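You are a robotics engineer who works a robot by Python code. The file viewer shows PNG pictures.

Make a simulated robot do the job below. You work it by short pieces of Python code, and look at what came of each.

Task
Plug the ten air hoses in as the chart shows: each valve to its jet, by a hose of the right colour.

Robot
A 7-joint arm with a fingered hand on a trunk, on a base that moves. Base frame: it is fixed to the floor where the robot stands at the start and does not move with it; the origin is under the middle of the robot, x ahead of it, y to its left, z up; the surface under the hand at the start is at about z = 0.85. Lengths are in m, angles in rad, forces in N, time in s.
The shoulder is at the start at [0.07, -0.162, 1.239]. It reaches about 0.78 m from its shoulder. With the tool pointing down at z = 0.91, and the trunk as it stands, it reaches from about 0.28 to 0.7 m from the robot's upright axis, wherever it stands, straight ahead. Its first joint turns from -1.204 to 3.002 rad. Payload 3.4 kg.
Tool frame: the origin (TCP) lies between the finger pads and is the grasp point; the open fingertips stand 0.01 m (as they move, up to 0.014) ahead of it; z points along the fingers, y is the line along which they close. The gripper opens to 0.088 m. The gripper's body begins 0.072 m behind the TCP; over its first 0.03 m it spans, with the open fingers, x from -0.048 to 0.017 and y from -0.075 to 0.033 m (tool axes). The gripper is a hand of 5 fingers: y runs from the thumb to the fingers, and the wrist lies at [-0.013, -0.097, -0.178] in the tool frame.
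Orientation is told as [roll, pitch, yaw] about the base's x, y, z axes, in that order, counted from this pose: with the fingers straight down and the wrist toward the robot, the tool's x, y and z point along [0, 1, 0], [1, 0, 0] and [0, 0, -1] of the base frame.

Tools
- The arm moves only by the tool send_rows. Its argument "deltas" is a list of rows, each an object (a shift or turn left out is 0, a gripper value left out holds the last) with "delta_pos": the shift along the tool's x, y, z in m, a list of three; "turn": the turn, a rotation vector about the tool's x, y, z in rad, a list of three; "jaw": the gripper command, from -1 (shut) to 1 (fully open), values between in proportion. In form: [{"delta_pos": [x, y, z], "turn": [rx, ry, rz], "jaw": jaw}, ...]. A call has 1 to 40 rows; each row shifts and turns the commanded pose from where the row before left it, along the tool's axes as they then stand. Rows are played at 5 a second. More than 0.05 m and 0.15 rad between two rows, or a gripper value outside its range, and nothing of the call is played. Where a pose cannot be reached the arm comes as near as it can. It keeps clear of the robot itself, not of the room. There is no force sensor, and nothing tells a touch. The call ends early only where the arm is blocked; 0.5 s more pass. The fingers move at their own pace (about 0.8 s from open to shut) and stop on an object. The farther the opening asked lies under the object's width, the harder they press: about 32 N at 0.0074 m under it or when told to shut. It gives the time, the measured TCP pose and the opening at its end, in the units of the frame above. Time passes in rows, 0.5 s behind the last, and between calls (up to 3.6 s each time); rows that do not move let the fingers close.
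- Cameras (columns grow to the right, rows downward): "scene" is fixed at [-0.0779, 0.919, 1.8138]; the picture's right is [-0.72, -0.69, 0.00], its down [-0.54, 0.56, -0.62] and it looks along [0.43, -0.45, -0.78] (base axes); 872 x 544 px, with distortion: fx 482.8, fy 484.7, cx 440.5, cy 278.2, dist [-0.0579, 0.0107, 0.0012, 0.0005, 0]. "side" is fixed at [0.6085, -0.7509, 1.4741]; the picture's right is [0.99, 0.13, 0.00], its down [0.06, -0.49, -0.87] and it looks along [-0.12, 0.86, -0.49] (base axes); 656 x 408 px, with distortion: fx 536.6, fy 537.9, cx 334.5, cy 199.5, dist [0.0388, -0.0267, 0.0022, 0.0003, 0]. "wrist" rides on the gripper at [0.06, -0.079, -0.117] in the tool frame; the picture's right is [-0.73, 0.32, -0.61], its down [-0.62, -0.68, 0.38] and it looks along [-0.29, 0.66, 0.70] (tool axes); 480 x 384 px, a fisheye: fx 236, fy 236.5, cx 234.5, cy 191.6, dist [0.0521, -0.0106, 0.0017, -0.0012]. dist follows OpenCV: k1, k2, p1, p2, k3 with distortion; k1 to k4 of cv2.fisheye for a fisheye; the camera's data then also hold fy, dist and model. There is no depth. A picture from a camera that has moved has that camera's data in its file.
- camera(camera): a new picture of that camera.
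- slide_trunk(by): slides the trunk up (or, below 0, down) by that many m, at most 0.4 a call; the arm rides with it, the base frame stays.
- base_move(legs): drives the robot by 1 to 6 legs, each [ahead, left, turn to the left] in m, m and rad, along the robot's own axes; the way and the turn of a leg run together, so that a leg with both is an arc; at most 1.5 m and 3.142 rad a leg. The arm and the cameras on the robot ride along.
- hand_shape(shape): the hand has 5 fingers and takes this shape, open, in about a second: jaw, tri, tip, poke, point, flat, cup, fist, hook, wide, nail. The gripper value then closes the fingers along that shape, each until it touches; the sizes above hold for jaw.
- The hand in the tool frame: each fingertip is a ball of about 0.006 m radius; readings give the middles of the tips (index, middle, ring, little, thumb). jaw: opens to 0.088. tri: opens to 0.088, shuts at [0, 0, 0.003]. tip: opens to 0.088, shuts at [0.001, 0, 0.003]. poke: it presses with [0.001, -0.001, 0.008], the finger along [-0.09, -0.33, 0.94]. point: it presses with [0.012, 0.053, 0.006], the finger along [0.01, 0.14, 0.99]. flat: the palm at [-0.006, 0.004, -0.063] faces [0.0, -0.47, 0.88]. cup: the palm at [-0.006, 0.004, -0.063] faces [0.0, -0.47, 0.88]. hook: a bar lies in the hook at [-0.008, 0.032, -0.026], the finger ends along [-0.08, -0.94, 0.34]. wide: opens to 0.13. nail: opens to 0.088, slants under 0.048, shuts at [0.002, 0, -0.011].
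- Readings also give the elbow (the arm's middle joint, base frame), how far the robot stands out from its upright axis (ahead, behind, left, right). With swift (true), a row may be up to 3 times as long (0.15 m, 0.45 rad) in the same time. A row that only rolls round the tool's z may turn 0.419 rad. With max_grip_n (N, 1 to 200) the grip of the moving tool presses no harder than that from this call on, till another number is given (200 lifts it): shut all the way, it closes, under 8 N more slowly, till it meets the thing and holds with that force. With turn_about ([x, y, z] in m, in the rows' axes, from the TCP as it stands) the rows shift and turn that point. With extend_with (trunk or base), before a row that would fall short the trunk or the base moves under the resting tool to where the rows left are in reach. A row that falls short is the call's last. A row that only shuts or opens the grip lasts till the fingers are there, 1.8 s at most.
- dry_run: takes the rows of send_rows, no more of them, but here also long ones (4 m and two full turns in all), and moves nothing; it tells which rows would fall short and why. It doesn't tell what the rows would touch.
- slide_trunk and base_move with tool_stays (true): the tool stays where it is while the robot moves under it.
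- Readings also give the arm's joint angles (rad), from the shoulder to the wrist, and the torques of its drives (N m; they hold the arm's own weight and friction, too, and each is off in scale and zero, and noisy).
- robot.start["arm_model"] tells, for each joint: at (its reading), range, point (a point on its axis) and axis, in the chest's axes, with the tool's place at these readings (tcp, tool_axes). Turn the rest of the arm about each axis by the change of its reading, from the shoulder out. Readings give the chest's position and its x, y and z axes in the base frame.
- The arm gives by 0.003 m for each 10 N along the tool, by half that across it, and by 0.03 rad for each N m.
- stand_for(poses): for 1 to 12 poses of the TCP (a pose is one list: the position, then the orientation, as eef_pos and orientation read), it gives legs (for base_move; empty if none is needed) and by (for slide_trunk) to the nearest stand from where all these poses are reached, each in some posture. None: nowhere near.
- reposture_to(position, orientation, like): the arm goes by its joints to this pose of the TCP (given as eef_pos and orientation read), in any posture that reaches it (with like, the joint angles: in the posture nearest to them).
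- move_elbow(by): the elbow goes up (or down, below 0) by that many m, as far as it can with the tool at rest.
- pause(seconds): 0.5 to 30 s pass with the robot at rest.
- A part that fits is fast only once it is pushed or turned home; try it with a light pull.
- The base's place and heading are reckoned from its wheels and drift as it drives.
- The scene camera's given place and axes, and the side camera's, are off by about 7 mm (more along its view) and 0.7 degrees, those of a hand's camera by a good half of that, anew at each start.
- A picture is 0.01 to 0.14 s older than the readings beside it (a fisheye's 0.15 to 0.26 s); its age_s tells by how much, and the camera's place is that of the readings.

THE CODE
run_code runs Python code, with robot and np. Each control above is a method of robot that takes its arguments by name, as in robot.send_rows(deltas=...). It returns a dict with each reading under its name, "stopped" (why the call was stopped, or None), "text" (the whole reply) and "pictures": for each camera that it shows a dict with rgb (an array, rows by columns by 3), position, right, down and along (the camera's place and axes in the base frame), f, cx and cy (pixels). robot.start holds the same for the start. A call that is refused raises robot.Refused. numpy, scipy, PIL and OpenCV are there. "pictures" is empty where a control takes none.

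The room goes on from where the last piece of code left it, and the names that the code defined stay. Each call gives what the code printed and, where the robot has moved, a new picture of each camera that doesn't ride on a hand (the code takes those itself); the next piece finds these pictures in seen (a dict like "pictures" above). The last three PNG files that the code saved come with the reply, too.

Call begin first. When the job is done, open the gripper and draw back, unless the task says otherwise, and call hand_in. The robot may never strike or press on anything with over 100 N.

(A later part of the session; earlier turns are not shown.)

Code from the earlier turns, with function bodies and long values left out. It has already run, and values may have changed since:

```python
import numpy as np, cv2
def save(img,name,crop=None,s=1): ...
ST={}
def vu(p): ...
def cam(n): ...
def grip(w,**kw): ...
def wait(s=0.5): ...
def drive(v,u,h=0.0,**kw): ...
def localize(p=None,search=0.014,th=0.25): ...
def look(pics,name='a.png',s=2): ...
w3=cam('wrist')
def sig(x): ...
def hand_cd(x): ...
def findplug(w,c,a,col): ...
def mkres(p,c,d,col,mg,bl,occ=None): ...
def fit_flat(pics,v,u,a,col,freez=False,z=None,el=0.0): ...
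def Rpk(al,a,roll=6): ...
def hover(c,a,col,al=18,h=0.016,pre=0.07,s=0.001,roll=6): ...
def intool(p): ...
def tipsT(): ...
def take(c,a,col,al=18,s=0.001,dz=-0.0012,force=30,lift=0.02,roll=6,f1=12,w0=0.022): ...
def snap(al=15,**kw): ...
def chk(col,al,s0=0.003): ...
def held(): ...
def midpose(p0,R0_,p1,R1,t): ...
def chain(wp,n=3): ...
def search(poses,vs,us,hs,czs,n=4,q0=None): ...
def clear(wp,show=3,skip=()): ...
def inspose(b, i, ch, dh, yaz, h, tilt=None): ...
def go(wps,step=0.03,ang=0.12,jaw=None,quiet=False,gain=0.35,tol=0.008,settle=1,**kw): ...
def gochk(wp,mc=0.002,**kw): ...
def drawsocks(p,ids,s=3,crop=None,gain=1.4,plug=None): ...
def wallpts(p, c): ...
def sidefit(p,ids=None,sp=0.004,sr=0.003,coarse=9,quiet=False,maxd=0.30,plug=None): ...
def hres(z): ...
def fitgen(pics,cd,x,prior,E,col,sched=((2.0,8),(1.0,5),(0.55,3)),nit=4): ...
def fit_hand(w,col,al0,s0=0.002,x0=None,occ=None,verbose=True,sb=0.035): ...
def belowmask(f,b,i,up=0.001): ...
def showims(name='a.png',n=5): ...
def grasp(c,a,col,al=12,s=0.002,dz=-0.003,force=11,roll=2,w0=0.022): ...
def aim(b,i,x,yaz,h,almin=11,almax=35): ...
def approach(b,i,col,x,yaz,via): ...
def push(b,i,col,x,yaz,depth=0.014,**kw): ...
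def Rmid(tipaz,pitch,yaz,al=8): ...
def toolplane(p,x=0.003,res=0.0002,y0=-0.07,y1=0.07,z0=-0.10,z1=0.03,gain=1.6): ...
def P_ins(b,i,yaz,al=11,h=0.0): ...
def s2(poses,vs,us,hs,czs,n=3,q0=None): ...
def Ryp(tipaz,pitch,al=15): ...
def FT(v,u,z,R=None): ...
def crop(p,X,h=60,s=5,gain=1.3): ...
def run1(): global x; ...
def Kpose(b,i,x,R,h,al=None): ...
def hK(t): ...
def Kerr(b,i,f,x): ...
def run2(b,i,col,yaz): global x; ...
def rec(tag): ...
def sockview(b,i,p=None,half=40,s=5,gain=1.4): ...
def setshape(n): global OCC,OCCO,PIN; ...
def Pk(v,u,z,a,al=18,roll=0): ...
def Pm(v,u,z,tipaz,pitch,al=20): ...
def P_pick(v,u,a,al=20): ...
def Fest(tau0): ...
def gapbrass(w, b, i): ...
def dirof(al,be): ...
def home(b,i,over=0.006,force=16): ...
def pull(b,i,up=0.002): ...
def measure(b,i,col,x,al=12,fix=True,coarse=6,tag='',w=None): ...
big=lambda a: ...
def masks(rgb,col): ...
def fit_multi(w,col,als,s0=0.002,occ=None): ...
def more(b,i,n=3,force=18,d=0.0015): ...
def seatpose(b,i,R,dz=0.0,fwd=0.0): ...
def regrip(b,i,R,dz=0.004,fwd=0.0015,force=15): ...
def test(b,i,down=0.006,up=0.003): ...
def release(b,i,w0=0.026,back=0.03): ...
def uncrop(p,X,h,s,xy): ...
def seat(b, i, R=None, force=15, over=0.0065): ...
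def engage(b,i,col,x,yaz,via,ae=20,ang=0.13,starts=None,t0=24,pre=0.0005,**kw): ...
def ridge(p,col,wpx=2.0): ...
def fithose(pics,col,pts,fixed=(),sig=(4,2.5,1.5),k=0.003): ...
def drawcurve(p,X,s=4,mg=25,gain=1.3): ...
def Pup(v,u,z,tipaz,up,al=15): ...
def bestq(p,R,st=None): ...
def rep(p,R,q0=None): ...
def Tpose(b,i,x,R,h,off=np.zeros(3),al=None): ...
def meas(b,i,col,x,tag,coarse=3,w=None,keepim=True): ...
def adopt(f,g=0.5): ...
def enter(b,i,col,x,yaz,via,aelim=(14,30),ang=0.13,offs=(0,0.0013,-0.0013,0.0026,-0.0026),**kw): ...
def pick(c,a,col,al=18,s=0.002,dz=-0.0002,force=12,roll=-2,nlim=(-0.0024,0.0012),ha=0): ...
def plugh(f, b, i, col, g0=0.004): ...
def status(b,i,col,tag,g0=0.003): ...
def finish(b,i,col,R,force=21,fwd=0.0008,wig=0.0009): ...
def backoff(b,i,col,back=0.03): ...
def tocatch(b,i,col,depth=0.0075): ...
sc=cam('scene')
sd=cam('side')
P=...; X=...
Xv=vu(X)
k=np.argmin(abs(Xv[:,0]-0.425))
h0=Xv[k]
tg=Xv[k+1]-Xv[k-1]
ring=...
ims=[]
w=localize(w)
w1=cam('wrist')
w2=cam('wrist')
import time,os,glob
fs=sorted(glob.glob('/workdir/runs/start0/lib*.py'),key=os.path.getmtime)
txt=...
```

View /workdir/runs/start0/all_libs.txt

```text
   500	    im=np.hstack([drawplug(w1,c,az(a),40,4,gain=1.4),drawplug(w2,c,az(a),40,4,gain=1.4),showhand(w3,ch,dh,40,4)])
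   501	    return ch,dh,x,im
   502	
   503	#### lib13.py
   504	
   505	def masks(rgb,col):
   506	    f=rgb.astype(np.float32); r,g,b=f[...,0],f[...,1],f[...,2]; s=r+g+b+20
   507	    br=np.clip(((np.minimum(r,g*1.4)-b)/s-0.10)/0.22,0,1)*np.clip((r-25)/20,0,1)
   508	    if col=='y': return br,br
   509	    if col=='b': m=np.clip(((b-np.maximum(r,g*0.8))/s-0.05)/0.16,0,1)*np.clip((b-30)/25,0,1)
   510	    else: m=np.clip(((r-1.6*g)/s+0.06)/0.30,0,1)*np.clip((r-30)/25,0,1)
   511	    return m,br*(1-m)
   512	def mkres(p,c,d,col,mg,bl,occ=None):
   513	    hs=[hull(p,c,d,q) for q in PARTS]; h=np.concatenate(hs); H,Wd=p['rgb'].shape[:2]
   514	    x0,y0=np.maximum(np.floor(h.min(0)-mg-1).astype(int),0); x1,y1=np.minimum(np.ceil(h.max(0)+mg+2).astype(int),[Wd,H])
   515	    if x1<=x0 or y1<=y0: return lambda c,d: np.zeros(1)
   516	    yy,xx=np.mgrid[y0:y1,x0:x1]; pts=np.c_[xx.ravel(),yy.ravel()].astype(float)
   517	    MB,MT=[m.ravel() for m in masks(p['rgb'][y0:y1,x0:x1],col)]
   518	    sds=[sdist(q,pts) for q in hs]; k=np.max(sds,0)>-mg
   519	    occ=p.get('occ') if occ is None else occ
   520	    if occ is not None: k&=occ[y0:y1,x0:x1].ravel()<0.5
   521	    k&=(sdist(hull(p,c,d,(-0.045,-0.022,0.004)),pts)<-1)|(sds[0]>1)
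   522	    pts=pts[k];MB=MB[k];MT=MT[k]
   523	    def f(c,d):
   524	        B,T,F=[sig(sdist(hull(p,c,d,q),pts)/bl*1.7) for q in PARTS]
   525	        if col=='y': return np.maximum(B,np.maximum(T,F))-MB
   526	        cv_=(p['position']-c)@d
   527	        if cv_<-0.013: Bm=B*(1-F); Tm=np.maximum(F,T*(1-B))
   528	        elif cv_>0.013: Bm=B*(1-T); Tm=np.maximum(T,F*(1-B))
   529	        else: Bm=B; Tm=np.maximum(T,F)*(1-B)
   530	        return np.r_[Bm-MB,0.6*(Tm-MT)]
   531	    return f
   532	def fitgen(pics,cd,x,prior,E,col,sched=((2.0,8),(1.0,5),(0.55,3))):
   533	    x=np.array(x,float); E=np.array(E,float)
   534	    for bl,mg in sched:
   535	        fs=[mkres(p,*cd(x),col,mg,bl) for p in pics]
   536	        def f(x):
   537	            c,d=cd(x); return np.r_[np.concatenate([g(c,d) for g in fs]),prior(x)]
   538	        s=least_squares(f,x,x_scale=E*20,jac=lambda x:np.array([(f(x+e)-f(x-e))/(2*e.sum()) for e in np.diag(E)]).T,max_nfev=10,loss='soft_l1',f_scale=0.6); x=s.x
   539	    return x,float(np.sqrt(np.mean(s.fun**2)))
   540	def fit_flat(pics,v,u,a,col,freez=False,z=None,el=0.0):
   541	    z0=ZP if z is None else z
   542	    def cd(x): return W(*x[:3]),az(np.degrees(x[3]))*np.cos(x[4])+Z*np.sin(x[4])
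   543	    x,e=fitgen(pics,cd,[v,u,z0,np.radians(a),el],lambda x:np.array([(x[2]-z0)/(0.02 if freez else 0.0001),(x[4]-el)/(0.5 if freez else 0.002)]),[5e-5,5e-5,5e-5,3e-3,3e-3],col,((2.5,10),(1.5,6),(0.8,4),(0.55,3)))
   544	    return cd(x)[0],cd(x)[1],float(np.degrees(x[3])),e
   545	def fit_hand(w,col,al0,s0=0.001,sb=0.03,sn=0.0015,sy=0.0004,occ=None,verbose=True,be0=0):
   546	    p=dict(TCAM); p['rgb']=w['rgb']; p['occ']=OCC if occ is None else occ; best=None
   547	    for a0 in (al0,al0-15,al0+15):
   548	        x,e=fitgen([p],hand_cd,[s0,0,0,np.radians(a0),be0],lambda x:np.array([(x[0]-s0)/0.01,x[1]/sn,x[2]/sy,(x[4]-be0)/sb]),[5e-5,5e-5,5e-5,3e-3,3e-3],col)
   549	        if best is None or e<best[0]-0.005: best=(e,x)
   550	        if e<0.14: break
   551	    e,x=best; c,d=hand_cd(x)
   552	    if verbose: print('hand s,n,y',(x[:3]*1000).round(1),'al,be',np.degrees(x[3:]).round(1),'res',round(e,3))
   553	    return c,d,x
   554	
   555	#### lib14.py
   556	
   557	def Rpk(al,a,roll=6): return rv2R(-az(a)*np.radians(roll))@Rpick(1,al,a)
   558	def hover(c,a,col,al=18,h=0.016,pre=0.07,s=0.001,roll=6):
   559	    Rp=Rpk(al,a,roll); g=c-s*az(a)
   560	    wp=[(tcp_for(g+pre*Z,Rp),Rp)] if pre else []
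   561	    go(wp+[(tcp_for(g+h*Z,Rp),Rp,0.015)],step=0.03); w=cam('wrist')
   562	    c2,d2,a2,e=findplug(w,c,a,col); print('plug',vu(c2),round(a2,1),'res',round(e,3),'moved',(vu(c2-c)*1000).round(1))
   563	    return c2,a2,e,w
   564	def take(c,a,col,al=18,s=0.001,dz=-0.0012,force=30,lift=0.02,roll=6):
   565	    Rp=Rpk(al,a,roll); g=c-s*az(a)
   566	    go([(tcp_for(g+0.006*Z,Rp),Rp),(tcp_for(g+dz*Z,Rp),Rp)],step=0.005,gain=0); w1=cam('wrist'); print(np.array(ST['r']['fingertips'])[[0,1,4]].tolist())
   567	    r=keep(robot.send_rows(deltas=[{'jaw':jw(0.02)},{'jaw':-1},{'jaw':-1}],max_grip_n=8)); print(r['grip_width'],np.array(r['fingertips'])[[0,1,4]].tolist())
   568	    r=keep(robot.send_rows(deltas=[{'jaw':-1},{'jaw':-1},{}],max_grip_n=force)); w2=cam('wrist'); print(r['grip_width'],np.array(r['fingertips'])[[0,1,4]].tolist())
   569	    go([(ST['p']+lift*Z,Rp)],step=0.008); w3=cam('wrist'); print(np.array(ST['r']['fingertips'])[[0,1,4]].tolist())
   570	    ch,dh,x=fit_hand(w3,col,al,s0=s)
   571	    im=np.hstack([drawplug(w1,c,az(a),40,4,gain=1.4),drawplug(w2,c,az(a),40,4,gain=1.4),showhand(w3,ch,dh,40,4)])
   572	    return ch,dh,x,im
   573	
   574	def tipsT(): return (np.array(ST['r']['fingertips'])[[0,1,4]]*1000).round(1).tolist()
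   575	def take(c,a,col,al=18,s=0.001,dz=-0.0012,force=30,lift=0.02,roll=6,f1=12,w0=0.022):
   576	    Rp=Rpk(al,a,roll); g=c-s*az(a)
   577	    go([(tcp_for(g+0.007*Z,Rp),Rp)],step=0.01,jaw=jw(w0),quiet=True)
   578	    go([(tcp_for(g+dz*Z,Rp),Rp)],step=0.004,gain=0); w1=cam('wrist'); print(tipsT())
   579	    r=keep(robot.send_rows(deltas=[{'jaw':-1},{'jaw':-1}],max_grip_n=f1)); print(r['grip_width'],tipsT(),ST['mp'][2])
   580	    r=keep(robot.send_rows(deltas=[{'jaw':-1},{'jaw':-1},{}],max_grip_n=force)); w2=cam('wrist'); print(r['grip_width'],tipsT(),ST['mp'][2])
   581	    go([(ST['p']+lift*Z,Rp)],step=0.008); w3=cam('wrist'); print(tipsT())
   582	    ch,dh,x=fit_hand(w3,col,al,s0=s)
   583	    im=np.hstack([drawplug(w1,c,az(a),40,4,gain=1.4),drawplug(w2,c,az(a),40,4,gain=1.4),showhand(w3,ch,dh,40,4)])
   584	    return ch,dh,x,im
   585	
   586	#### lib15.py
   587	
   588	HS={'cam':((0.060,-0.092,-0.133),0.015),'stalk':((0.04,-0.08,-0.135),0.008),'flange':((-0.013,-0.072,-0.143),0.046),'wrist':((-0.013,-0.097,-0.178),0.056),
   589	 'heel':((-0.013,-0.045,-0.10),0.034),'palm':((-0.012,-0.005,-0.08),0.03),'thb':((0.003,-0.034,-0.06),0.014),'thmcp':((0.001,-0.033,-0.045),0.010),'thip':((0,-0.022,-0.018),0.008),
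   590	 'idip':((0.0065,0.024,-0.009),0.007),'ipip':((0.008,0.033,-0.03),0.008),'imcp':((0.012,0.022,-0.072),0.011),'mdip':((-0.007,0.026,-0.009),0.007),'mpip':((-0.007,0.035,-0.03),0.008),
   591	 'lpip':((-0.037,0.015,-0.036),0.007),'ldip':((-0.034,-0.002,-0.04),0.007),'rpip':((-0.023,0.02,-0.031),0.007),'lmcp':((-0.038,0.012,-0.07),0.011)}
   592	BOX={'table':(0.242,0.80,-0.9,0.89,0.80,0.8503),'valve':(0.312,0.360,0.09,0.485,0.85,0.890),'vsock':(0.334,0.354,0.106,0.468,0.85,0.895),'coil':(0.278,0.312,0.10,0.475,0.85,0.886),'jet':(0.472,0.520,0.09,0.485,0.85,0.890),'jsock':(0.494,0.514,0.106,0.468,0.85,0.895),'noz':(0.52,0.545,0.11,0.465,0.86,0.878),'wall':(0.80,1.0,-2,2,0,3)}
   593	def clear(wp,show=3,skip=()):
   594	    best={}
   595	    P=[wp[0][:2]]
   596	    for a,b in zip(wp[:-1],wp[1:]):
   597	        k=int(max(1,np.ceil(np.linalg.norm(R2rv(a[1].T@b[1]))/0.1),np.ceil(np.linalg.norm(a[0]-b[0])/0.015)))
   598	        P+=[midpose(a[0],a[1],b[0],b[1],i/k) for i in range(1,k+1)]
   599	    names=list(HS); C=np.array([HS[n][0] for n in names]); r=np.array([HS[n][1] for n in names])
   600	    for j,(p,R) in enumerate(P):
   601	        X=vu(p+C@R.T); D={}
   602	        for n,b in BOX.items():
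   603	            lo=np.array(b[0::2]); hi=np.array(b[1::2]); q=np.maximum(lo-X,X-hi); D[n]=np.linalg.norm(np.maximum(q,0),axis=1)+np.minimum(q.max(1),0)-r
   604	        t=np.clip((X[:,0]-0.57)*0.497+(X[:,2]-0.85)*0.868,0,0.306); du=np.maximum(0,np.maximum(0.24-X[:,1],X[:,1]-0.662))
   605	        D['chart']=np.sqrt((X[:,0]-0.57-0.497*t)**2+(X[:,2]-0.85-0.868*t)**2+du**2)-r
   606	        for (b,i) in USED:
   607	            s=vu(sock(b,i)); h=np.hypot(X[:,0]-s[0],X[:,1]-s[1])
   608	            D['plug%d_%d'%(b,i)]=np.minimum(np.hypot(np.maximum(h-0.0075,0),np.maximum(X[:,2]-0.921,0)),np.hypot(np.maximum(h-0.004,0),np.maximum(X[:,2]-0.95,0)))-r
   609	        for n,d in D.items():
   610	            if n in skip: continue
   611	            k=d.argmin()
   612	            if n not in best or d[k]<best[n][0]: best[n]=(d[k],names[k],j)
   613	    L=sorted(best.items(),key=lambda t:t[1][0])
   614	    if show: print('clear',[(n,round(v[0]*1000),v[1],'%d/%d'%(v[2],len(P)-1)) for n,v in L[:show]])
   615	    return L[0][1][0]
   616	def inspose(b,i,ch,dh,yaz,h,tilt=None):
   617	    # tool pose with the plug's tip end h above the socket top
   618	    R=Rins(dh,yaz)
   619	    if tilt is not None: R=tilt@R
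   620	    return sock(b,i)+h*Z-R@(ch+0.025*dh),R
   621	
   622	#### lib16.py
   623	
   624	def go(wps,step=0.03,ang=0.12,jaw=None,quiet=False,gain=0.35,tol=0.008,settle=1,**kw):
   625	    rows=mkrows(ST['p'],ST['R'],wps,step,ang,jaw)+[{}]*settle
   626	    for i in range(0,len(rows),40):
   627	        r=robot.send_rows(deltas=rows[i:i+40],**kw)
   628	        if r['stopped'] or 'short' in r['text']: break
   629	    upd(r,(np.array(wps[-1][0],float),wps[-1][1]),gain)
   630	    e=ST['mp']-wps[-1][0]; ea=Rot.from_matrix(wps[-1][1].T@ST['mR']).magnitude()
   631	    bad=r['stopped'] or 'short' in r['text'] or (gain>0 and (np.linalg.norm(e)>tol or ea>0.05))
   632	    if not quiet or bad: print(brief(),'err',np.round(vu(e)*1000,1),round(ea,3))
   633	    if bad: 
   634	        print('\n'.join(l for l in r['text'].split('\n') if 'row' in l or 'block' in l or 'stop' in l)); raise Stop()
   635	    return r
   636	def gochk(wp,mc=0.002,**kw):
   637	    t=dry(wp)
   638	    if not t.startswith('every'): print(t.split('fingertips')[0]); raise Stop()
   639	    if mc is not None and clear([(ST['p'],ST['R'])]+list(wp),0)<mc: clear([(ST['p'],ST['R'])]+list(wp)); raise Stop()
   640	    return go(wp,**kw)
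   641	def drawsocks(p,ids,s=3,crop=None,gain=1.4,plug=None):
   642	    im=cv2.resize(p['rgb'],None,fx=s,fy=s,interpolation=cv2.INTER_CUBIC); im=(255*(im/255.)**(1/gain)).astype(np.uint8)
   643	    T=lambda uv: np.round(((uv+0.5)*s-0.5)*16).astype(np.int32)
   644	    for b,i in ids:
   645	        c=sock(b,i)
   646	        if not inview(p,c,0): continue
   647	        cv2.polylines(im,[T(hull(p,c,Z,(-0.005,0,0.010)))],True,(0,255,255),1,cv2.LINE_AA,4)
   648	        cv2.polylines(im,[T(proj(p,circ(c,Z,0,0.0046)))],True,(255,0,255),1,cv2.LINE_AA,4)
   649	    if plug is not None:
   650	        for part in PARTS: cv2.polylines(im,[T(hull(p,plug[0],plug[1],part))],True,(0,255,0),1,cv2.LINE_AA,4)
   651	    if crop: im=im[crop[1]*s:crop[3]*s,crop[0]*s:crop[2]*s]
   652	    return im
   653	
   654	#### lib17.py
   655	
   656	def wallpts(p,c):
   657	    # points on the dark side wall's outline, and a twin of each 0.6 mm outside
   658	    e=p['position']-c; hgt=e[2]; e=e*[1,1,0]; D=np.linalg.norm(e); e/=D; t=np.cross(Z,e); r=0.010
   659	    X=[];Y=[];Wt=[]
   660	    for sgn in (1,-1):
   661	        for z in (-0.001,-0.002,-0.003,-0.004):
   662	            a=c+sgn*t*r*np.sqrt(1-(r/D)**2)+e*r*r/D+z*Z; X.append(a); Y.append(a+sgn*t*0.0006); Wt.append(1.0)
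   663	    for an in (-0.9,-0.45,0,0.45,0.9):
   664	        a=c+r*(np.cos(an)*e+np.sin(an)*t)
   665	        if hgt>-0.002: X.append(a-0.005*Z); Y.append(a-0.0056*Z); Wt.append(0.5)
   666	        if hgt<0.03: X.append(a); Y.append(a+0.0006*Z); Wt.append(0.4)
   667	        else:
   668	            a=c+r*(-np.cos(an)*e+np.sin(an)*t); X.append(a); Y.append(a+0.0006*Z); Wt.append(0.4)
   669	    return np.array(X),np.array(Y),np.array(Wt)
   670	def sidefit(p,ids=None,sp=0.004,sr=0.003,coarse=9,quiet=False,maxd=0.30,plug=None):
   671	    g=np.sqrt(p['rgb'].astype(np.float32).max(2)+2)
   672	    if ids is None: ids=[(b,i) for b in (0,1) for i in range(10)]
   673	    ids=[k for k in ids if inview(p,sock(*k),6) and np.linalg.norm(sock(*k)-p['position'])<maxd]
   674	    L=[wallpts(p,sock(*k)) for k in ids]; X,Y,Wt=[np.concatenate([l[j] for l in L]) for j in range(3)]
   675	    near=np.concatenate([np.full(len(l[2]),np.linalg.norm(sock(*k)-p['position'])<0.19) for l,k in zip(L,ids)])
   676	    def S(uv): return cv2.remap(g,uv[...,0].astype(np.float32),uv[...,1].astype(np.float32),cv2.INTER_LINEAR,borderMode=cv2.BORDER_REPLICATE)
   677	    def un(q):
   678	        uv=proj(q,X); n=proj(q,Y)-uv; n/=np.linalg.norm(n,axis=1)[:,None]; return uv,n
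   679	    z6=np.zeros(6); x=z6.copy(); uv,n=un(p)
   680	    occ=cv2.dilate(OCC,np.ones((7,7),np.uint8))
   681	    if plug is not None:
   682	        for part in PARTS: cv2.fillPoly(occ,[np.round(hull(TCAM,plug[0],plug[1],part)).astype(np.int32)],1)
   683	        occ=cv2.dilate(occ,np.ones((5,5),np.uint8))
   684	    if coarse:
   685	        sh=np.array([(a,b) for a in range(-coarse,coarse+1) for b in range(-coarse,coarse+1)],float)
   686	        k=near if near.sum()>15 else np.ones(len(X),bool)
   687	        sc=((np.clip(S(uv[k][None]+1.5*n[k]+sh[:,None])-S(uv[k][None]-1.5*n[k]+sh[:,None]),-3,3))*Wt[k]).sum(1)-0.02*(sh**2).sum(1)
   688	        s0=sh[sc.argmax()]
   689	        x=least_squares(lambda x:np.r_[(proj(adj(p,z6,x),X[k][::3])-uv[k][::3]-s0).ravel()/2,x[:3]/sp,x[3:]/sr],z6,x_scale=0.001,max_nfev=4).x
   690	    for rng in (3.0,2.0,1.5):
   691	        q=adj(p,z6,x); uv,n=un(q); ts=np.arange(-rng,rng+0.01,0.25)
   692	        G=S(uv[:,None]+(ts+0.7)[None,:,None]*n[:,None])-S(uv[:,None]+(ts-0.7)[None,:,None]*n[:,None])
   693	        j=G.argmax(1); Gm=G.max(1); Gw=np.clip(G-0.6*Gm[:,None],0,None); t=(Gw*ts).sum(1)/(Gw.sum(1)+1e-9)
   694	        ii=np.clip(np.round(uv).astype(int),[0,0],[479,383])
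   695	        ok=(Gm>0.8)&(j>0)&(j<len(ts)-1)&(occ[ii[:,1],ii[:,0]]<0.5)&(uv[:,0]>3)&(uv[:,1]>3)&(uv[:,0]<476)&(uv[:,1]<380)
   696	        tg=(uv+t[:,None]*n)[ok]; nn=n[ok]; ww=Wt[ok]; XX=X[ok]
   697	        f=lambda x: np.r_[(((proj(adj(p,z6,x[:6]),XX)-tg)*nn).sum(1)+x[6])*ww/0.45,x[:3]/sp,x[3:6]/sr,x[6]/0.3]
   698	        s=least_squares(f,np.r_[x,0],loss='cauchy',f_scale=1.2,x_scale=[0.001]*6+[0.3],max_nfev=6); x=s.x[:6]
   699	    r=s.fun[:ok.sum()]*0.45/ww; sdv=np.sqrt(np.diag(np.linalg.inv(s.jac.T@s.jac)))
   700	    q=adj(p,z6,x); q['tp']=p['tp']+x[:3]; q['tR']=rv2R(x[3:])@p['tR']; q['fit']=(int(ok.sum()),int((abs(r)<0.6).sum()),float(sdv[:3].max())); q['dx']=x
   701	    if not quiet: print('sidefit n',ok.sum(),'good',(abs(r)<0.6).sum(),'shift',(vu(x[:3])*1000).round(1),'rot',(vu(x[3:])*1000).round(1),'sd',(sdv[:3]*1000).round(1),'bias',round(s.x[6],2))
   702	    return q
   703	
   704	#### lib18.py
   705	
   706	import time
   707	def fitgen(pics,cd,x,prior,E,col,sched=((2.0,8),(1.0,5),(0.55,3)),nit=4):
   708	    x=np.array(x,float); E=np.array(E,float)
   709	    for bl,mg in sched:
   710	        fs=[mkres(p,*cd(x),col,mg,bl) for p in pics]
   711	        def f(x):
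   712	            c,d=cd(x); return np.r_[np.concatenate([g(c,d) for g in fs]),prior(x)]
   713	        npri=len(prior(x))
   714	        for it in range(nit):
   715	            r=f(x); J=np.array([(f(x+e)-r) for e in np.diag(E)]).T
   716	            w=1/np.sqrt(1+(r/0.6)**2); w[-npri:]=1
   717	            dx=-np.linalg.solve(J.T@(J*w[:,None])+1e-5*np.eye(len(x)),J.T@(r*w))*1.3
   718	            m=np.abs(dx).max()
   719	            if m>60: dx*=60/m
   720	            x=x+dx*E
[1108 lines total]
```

View /workdir/runs/start0/all_libs.txt

```text
   720	            x=x+dx*E
   721	            if m<2: break
   722	    r=f(x); return x,float(np.sqrt(np.mean(r**2)))
   723	def fit_hand(w,col,al0,s0=0.002,x0=None,occ=None,verbose=True,sb=0.035):
   724	    p=dict(TCAM); p['rgb']=w['rgb']; p['occ']=OCC if occ is None else occ
   725	    tp=w['tips']; y0=0.5*((tp[0,1]+tp[1,1])/4+tp[4,1]/2-PIN[1]) if ST['r']['shape']=='tri' else 0.0
   726	    x=np.array([s0,0,y0,np.radians(al0),0]) if x0 is None else x0
   727	    x,e=fitgen([p],hand_cd,x,lambda x:np.array([(x[0]-s0)/0.01,x[1]/0.002,(x[2]-y0)/0.0004,x[4]/sb]),[5e-5,5e-5,5e-5,3e-3,3e-3],col,((2.0,8),(1.0,4),(0.55,3)) if x0 is None else ((1.3,6),(0.55,3)))
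   728	    c,d=hand_cd(x); ST['he']=e
   729	    if verbose: print('hand s,n,y',(x[:3]*1000).round(1),'al,be',np.degrees(x[3:]).round(1),'res',round(e,3),'w',w['w'])
   730	    return c,d,x
   731	def belowmask(f,b,i,up=0.001):
   732	    c=sock(b,i); e=(f['position']-c)*[1,1,0]; e/=np.linalg.norm(e); t=np.cross(Z,e)
   733	    m=np.zeros((384,480),np.uint8); cv2.fillPoly(m,[np.round(proj(f,np.array([c+up*Z+0.02*t,c+up*Z,c+up*Z-0.02*t,c-0.03*Z-0.02*t,c-0.03*Z+0.02*t]))).astype(np.int32)],1)
   734	    return np.maximum(OCC,m)
   735	def measure(b,i,col,x,al=12,fix=True,coarse=6,tag=''):
   736	    w=cam('wrist'); f=w
   737	    if fix:
   738	        f=sidefit(w,coarse=coarse,quiet=True,plug=hand_cd(x),maxd=0.26)
   739	        if f['fit'][1]<25 or f['fit'][2]>0.001: print('weak socket fit',f['fit']); f=w; fix=False
   740	    ch,dh,x=fit_hand(w,col,al,s0=x[0],x0=x,occ=belowmask(f,b,i))
   741	    tip=f['tp']+f['tR']@(ch+0.025*dh); dw=f['tR']@dh; e=vu(tip-sock(b,i))
   742	    print('  ',tag,'t%.1f'%ST['r']['time_s'],'tip',(e*1000).round(1),'tilt',np.degrees(vu(dw)[:2]).round(1),'fit',f.get('fit'),(vu(f['dx'][:3])*1000).round(1) if fix else '')
   743	    if fix:
   744	        applyOD(np.eye(3),0.7*np.r_[f['dx'][:2],0]); ST['p']=f['tp'].copy(); ST['R']=rv2R(0.5*R2rv(f['tR']@ST['R'].T))@ST['R']
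   745	    ims.append(drawsocks(f,[(b,i)],4,(155,178,245,268),plug=(f['tp']+f['tR']@ch,dw)))
   746	    return ch,dh,x,e,f
   747	def showims(name='a.png',n=5):
   748	    L=[]
   749	    for im in ims:
   750	        h=im.shape[0]; L+=[cv2.resize(im[:,i:i+h],(320,320),interpolation=cv2.INTER_AREA) for i in range(0,im.shape[1],h)]
   751	    while len(L)%n and len(L)>n: L.append(L[0]*0)
   752	    if L: save(np.vstack([np.hstack(L[i:i+n]) for i in range(0,len(L),n)]),name)
   753	def grasp(c,a,col,al=12,s=0.002,dz=-0.003,force=11,roll=2,w0=0.022):
   754	    Rp=Rpk(al,a,roll); g=c-s*az(a)
   755	    go([(tcp_for(g+0.007*Z,Rp),Rp)],step=0.01,jaw=jw(w0),quiet=True,settle=0)
   756	    go([(tcp_for(g+dz*Z,Rp),Rp)],step=0.004,gain=0,quiet=True); w1=cam('wrist'); ims.append(drawplug(w1,c,az(a),40,4,gain=1.4))
   757	    keep(robot.send_rows(deltas=[{'jaw':-1},{'jaw':-1}],max_grip_n=6))
   758	    go([(ST['p']+0.004*Z,Rp),(ST['p']+0.018*Z,Rp)],step=0.008,max_grip_n=force,quiet=True,settle=0); w3=cam('wrist')
   759	    ch,dh,x=fit_hand(w3,col,al,s0=s); ims.append(showhand(w3,ch,dh,40,4)); print('   t%.1f'%ST['r']['time_s'],tipsT())
   760	    ok=ST['r']['grip_width']>0.008 and ST['he']<0.25 and abs(x[1])<0.0035 and abs(x[4])<0.12 and abs(np.degrees(x[3])-al)<10
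   761	    return ok,x
   762	def aim(b,i,x,yaz,h,almin=11,almax=35):
   763	    ch,dh=hand_cd(x); al=float(np.clip(np.degrees(x[3]),almin,almax)); be=x[4]
   764	    d=np.array([np.cos(np.radians(al))*np.cos(be),np.sin(be),np.sin(np.radians(al))*np.cos(be)])
   765	    R=Rins(d,yaz); return sock(b,i)+h*Z-R@(ch+0.025*dh),R
   766	def approach(b,i,col,x,yaz,via):
   767	    go(list(via)+[aim(b,i,x,yaz,0.035),aim(b,i,x,yaz,0.016)+(0.012,)],step=0.03,ang=0.13,quiet=True,settle=1)
   768	    assert ST['r']['grip_width']>0.007,'plug lost'
   769	    ch,dh,x,e,f=measure(b,i,col,x,tag='hover',coarse=8)
   770	    assert ST['he']<0.28 and 'fit' in f,'bad fit'
   771	    for k in range(3):
   772	        go([aim(b,i,x,yaz,0.003)],step=0.008,quiet=True,settle=1,gain=0)
   773	        ch,dh,x,e,f=measure(b,i,col,x,tag='near',coarse=3)
   774	        if np.hypot(e[0],e[1])<0.0009: break
   775	    return x,e
   776	def push(b,i,col,x,yaz,depth=0.014,**kw):
   777	    p0,R=aim(b,i,x,yaz,0.001); 
   778	    go([(p0,ST['R']),(p0-(depth+0.001)*Z,ST['R'])],step=0.003,quiet=True,gain=0,**kw)
   779	    print('   pushed: lag',(vu(ST['mp']-ST['p'])*1000).round(1),tipsT(),ST['r']['joint torques'])
   780	    return measure(b,i,col,x,fix=False,tag='pushed')
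   781	
   782	#### lib19.py
   783	
   784	def Fest(tau0):
   785	    q=ST['q']; t,Rt,ps,ax=fk(q); C=chest()[1]; pin=t+Rt@PIN
   786	    J=np.cross(ax,pin-ps)@C.T; d=np.array(ST['r']['joint torques'])-tau0; w=1/np.array([1.2,1.2,0.8,0.6,0.25,0.25,0.15])
   787	    A=np.r_[J*w[:,None],np.eye(3)/6.]; F=np.linalg.lstsq(A,np.r_[d*w,0,0,0],rcond=None)[0]; return vu(F)
   788	def gapbrass(w,b,i):
   789	    # brass area (px) seen between flange top and 6 mm above it
   790	    m=np.zeros((384,480),np.uint8); cv2.fillPoly(m,[np.round(hull(w,sock(b,i),Z,(-0.002,0.008,0.005))).astype(np.int32)],1)
   791	    return float((brass(w['rgb'])*m).sum())
   792	def dirof(al,be): return np.array([np.cos(al)*np.cos(be),np.sin(be),np.sin(al)*np.cos(be)])
   793	def engage(b,i,col,x,yaz,via,ae=20,ang=0.13,starts=None):
   794	    aer=np.radians(ae); R=Rins(dirof(aer,0),yaz); T0=time.time()
   795	    go(list(via)+[Kpose(b,i,x,R,0.04,aer),Kpose(b,i,x,R,0.022,aer)+(0.012,)],step=0.03,ang=ang,quiet=True)
   796	    assert ST['r']['grip_width']>0.006,'plug lost'
   797	    w=cam('wrist'); a0=np.degrees(x[3]); x=fit_multi(w,col,starts or (a0-10,a0-35,a0+12,a0-55),s0=x[0])
   798	    if ST['he']>0.22: ims.append(showhand(w,*hand_cd(x),40,4)); raise Exception('bad fit')
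   799	    ch,dh,x,e,f=measure(b,i,col,x,tag='hover',coarse=8,w=w)
   800	    for k in range(3):
   801	        R=Rins(dirof(aer,0.7*x[4]),yaz)
   802	        go([Kpose(b,i,x,R,0.008)],step=0.008,quiet=True,gain=0)
   803	        ch,dh,x,e,f=measure(b,i,col,x,tag='near',coarse=3); K=Kerr(b,i,f,x)
   804	        assert ST['he']<0.22,'bad fit'
   805	        if np.hypot(K[0],K[1])<0.002: break
   806	    t=abs(aer-x[3]); als=np.linspace(x[3],aer,int(t/0.1)+2)[1:]
   807	    go([Kpose(b,i,x,R,0.0055),Kpose(b,i,x,R,hK(t))]+[Kpose(b,i,x,R,hK(abs(aer-a)),a) for a in als],step=0.003,quiet=True,gain=0)
   808	    x=x.copy(); x[3]=aer; ST['home']=Kpose(b,i,x,R,-0.008); ST['tau0']=np.array(ST['r']['joint torques'])
   809	    w=cam('wrist'); x2=fit_multi(w,col,(ae,ae-20,ae+15),s0=x[0],occ=belowmask(w,b,i))
   810	    ch,dh,x2,e,f=measure(b,i,col,x2,fix=False,tag='in',w=w); K=Kerr(b,i,f,x2); print('   K',(K*1000).round(1),tipsT(),'wall',round(time.time()-T0,1))
   811	    return abs(x2[3]-aer)<0.2 and np.hypot(K[0],K[1])<0.0025 and K[2]<0.0015,x2
   812	def home(b,i,over=0.006,force=16):
   813	    p,R=ST['home']; go([(p-over*Z,R)],step=0.003,quiet=True,gain=0,max_grip_n=force); w=cam('wrist'); g=gapbrass(w,b,i)
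   814	    print('   push lag',(vu(ST['mp']-ST['p'])*1000).round(1),'F',Fest(ST['tau0']).round(0),tipsT(),'brass',round(g)); ims.append(sockview(b,i,w)); return g
   815	def pull(b,i,up=0.002):
   816	    go([(ST['mp']*Z+ST['p']*[1,1,0]+(0.002+up)*Z,ST['R'])],step=0.004,quiet=True,gain=0); w=cam('wrist'); g=gapbrass(w,b,i)
   817	    print('   pull lag',(vu(ST['mp']-ST['p'])*1000).round(1),'F',Fest(ST['tau0']).round(0),tipsT(),'brass',round(g)); ims.append(sockview(b,i,w)); return g
   818	def release(b,i,w0=0.026,back=0.03):
   819	    go([(ST['p']-0.002*Z,ST['R'])],quiet=True,gain=0,settle=0); grip(w0)
   820	    zh=ST['R'][:,2]*[1,1,0]; zh/=np.linalg.norm(zh)
   821	    go([(ST['p']-0.012*zh+0.002*Z,ST['R']),(ST['p']-back*zh+0.006*Z,ST['R'])],step=0.008,quiet=True); w=cam('wrist'); ims.append(sockview(b,i,w)); USED.add((b,i)); print('   released; brass',round(gapbrass(w,b,i))); return w
   822	def measure(b,i,col,x,al=12,fix=True,coarse=6,tag='',w=None):
   823	    w=w or cam('wrist'); f=w
   824	    if fix:
   825	        f=sidefit(w,ids=[k for k in [(bb,ii) for bb in (0,1) for ii in range(10)] if k not in USED],coarse=coarse,quiet=True,plug=hand_cd(x),maxd=0.26)
   826	        if f['fit'][1]<20 or f['fit'][2]>0.0012: print('weak socket fit',f['fit']); f=w; fix=False
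   827	    ch,dh,x=fit_hand(w,col,al,s0=x[0],x0=x,occ=belowmask(f,b,i),verbose=False)
   828	    tip=f['tp']+f['tR']@(ch+0.025*dh); dw=f['tR']@dh; e=vu(tip-sock(b,i))
   829	    print('  ',tag,'t%.1f'%ST['r']['time_s'],'x',(x[:3]*1000).round(1),np.degrees(x[3:]).round(1),'r%.2f'%ST['he'],'tip',(e*1000).round(1),'tilt',np.degrees(vu(dw)[:2]).round(0),(f['fit'][:2],(vu(f['dx'][:3])*1000).round(1)) if fix else '')
   830	    if fix:
   831	        applyOD(np.eye(3),0.7*np.r_[f['dx'][:2],0]); ST['p']=f['tp'].copy(); ST['R']=rv2R(0.5*R2rv(f['tR']@ST['R'].T))@ST['R']
   832	    ims.append(drawsocks(f,[(b,i)],4,(155,178,245,268),plug=(f['tp']+f['tR']@ch,dw)))
   833	    return ch,dh,x,e,f
   834	
   835	#### lib20.py
   836	
   837	def masks(rgb,col):
   838	    f=rgb.astype(np.float32); r,g,b=f[...,0],f[...,1],f[...,2]; s=r+g+b+20
   839	    br=np.clip(((np.minimum(r,g*1.4)-b)/s-0.10)/0.22,0,1)*np.clip((r-18)/15,0,1)
   840	    if col=='y': return br,br
   841	    if col=='b':
   842	        m=np.clip(((b-np.maximum(r,g*0.8))/s-0.05)/0.16,0,1)*np.clip((b-30)/25,0,1)
   843	        m2=np.clip(((b-r)/(b+r+8)-0.40)/0.25,0,1)*np.clip((b-14)/10,0,1)*np.clip((0.8*b-g)/(0.15*b+2),0,1)
   844	    else:
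   845	        m=np.clip(((r-1.6*g)/s+0.06)/0.30,0,1)*np.clip((r-30)/25,0,1)
   846	        m2=np.clip(((r-2*g-b)/(r+g+b+8)-0.1)/0.3,0,1)*np.clip((r-16)/10,0,1)
   847	    m=np.maximum(m,m2); return m,br*(1-m)
   848	
   849	#### lib21.py
   850	
   851	def engage(b,i,col,x,yaz,via,ae=20,ang=0.13,starts=None,**kw):
   852	    aer=np.radians(ae); R=Rins(dirof(aer,0),yaz); T0=time.time()
   853	    go((list(via)+[Kpose(b,i,x,R,0.035,aer)] if via else [])+[Kpose(b,i,x,R,0.014,aer)+(0.012,)],step=0.03,ang=ang,quiet=True,**kw)
   854	    assert ST['r']['grip_width']>0.006,'plug lost'
   855	    w=cam('wrist'); a0=np.degrees(x[3]); x=fit_multi(w,col,starts or (a0-6,a0-35,a0+15,a0-55),s0=x[0]); ST['x']=x
   856	    if ST['he']>0.24: ims.append(showhand(w,*hand_cd(x),40,4)); raise Exception('bad fit')
   857	    ch,dh,x,e,f=measure(b,i,col,x,tag='hover',coarse=8,w=w)
   858	    for k in range(3):
   859	        R=Rins(dirof(aer,0.7*x[4]),yaz)
   860	        go([Kpose(b,i,x,R,0.007)],step=0.008,quiet=True,gain=0)
   861	        ch,dh,x,e,f=measure(b,i,col,x,tag='near',coarse=3); K=Kerr(b,i,f,x); ST['x']=x
   862	        assert ST['he']<0.24,'bad fit'
   863	        if np.hypot(K[0],K[1])<0.0025: break
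   864	    t=abs(aer-x[3]); als=np.linspace(x[3],aer,int(t/0.1)+2)[1:]; ST['tau0']=np.array(ST['r']['joint torques'])
   865	    go([Kpose(b,i,x,R,0.005),Kpose(b,i,x,R,hK(t))]+[Kpose(b,i,x,R,hK(abs(aer-a)),a) for a in als],step=0.003,quiet=True,gain=0)
   866	    x=x.copy(); x[3]=aer; ST['home']=Kpose(b,i,x,R,-0.008)
   867	    w=cam('wrist'); x2=fit_multi(w,col,(ae,ae-20,ae+15),s0=x[0],occ=belowmask(w,b,i))
   868	    ch,dh,x2,e,f=measure(b,i,col,x2,fix=False,tag='in',w=w); K=Kerr(b,i,f,x2); print('   K',(K*1000).round(1),tipsT(),'F',Fest(ST['tau0']).round(0),'wall',round(time.time()-T0,1))
   869	    return abs(x2[3]-aer)<0.2 and np.hypot(K[0],K[1])<0.003 and K[2]<0.0015,x2
   870	def fit_multi(w,col,als,s0=0.002,occ=None):
   871	    best=None
   872	    for a in als:
   873	        c,d,x=fit_hand(w,col,a,s0=s0,occ=occ,verbose=False)
   874	        if best is None or ST['he']<best[0]: best=(ST['he'],x)
   875	        if best[0]<0.17: break
   876	    ST['he']=best[0]; return best[1]
   877	
   878	#### lib22.py
   879	
   880	def regrip(b,i,R,dz=0.004,fwd=0.0015,force=15):
   881	    go([seatpose(b,i,R,dz,fwd)],step=0.006,quiet=True,jaw=jw(0.024))
   882	    keep(robot.send_rows(deltas=[{'jaw':-1},{'jaw':-1}],max_grip_n=8)); keep(robot.send_rows(deltas=[{}],max_grip_n=force))
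   883	    ST['tau0']=np.array(ST['r']['joint torques']); ST['neutral']=ST['p'].copy()
   884	def test(b,i,down=0.006,up=0.003):
   885	    p=ST['neutral']; out=[]
   886	    for nm,d in (('press',-down),('pull',up)):
   887	        if d==0: continue
   888	        go([(p+d*Z,ST['R'])],step=0.003,quiet=True,gain=0); w=cam('wrist'); g=gapbrass(w,b,i); out.append(g)
   889	        print('  ',nm,'lag',(vu(ST['mp']-ST['p'])*1000).round(1),'F',Fest(ST['tau0']).round(0),tipsT(),'brass',round(g)); ims.append(sockview(b,i,w,30,8,2.0))
   890	    go([(p,ST['R'])],step=0.003,quiet=True,gain=0,settle=0); return out
   891	def release(b,i,w0=0.026,back=0.03):
   892	    grip(w0)
   893	    zh=ST['R'][:,2]*[1,1,0]; zh/=np.linalg.norm(zh)
   894	    go([(ST['p']-0.012*zh+0.001*Z,ST['R']),(ST['p']-back*zh+0.002*Z,ST['R'])],step=0.008,quiet=True); w=cam('wrist'); ims.append(sockview(b,i,w,30,8,2.0)); USED.add((b,i)); print('   released; brass',round(gapbrass(w,b,i))); return w
   895	
   896	#### lib23.py
   897	
   898	def seat(b,i,R=None,force=15,over=0.0065):
   899	    # plug is in the mouth and held: push to the catch, regrip high, push home, pull lightly, let go
   900	    p,R=ST['home']; go([(p+0.003*Z,R)],step=0.003,quiet=True,gain=0); w=cam('wrist'); ims.append(sockview(b,i,w,30,8,2.0))
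   901	    print('   catch F',Fest(ST['tau0']).round(0),'brass',round(gapbrass(w,b,i)))
   902	    go([(p+0.005*Z,R)],quiet=True,gain=0,settle=0); grip(0.024)
   903	    return finish(b,i,R,force,over)
   904	def finish(b,i,R,force=15,over=0.0065,gap=0.004):
   905	    regrip(b,i,R,dz=0.005+gap,force=force); p0=ST['neutral']
   906	    go([(p0-(gap+over)*Z,R)],step=0.003,quiet=True,gain=0); w=cam('wrist'); g=gapbrass(w,b,i); ims.append(sockview(b,i,w,30,8,2.0))
   907	    print('   push lag',(vu(ST['mp']-ST['p'])*1000).round(1),'F',Fest(ST['tau0']).round(0),tipsT(),'brass',round(g))
   908	    if g>=8: g=more(b,i,3,force+3)
   909	    if g>=8: return False
   910	    g=more(b,i,1,force,0.001)
   911	    ST['neutral']=ST['p']+0.0055*Z
   912	    out=test(b,i,down=0,up=0.0025); release(b,i); return out[-1]<8
   913	
   914	#### lib24.py
   915	
   916	def engage(b,i,col,x,yaz,via,ae=20,ang=0.13,starts=None,t0=24,pre=0.0005,**kw):
   917	    aer=np.radians(ae); t0=np.radians(t0); T0=time.time()
   918	    def Re(x): return Rins(dirof(min(max(aer,x[3]+t0),np.radians(55)),0.7*x[4]),yaz)
   919	    R=Re(x)
   920	    go((list(via)+[Kpose(b,i,x,R,0.035)] if via else [])+[Kpose(b,i,x,R,0.014)+(0.012,)],step=0.03,ang=ang,quiet=True,**kw)
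[1108 lines total]
```

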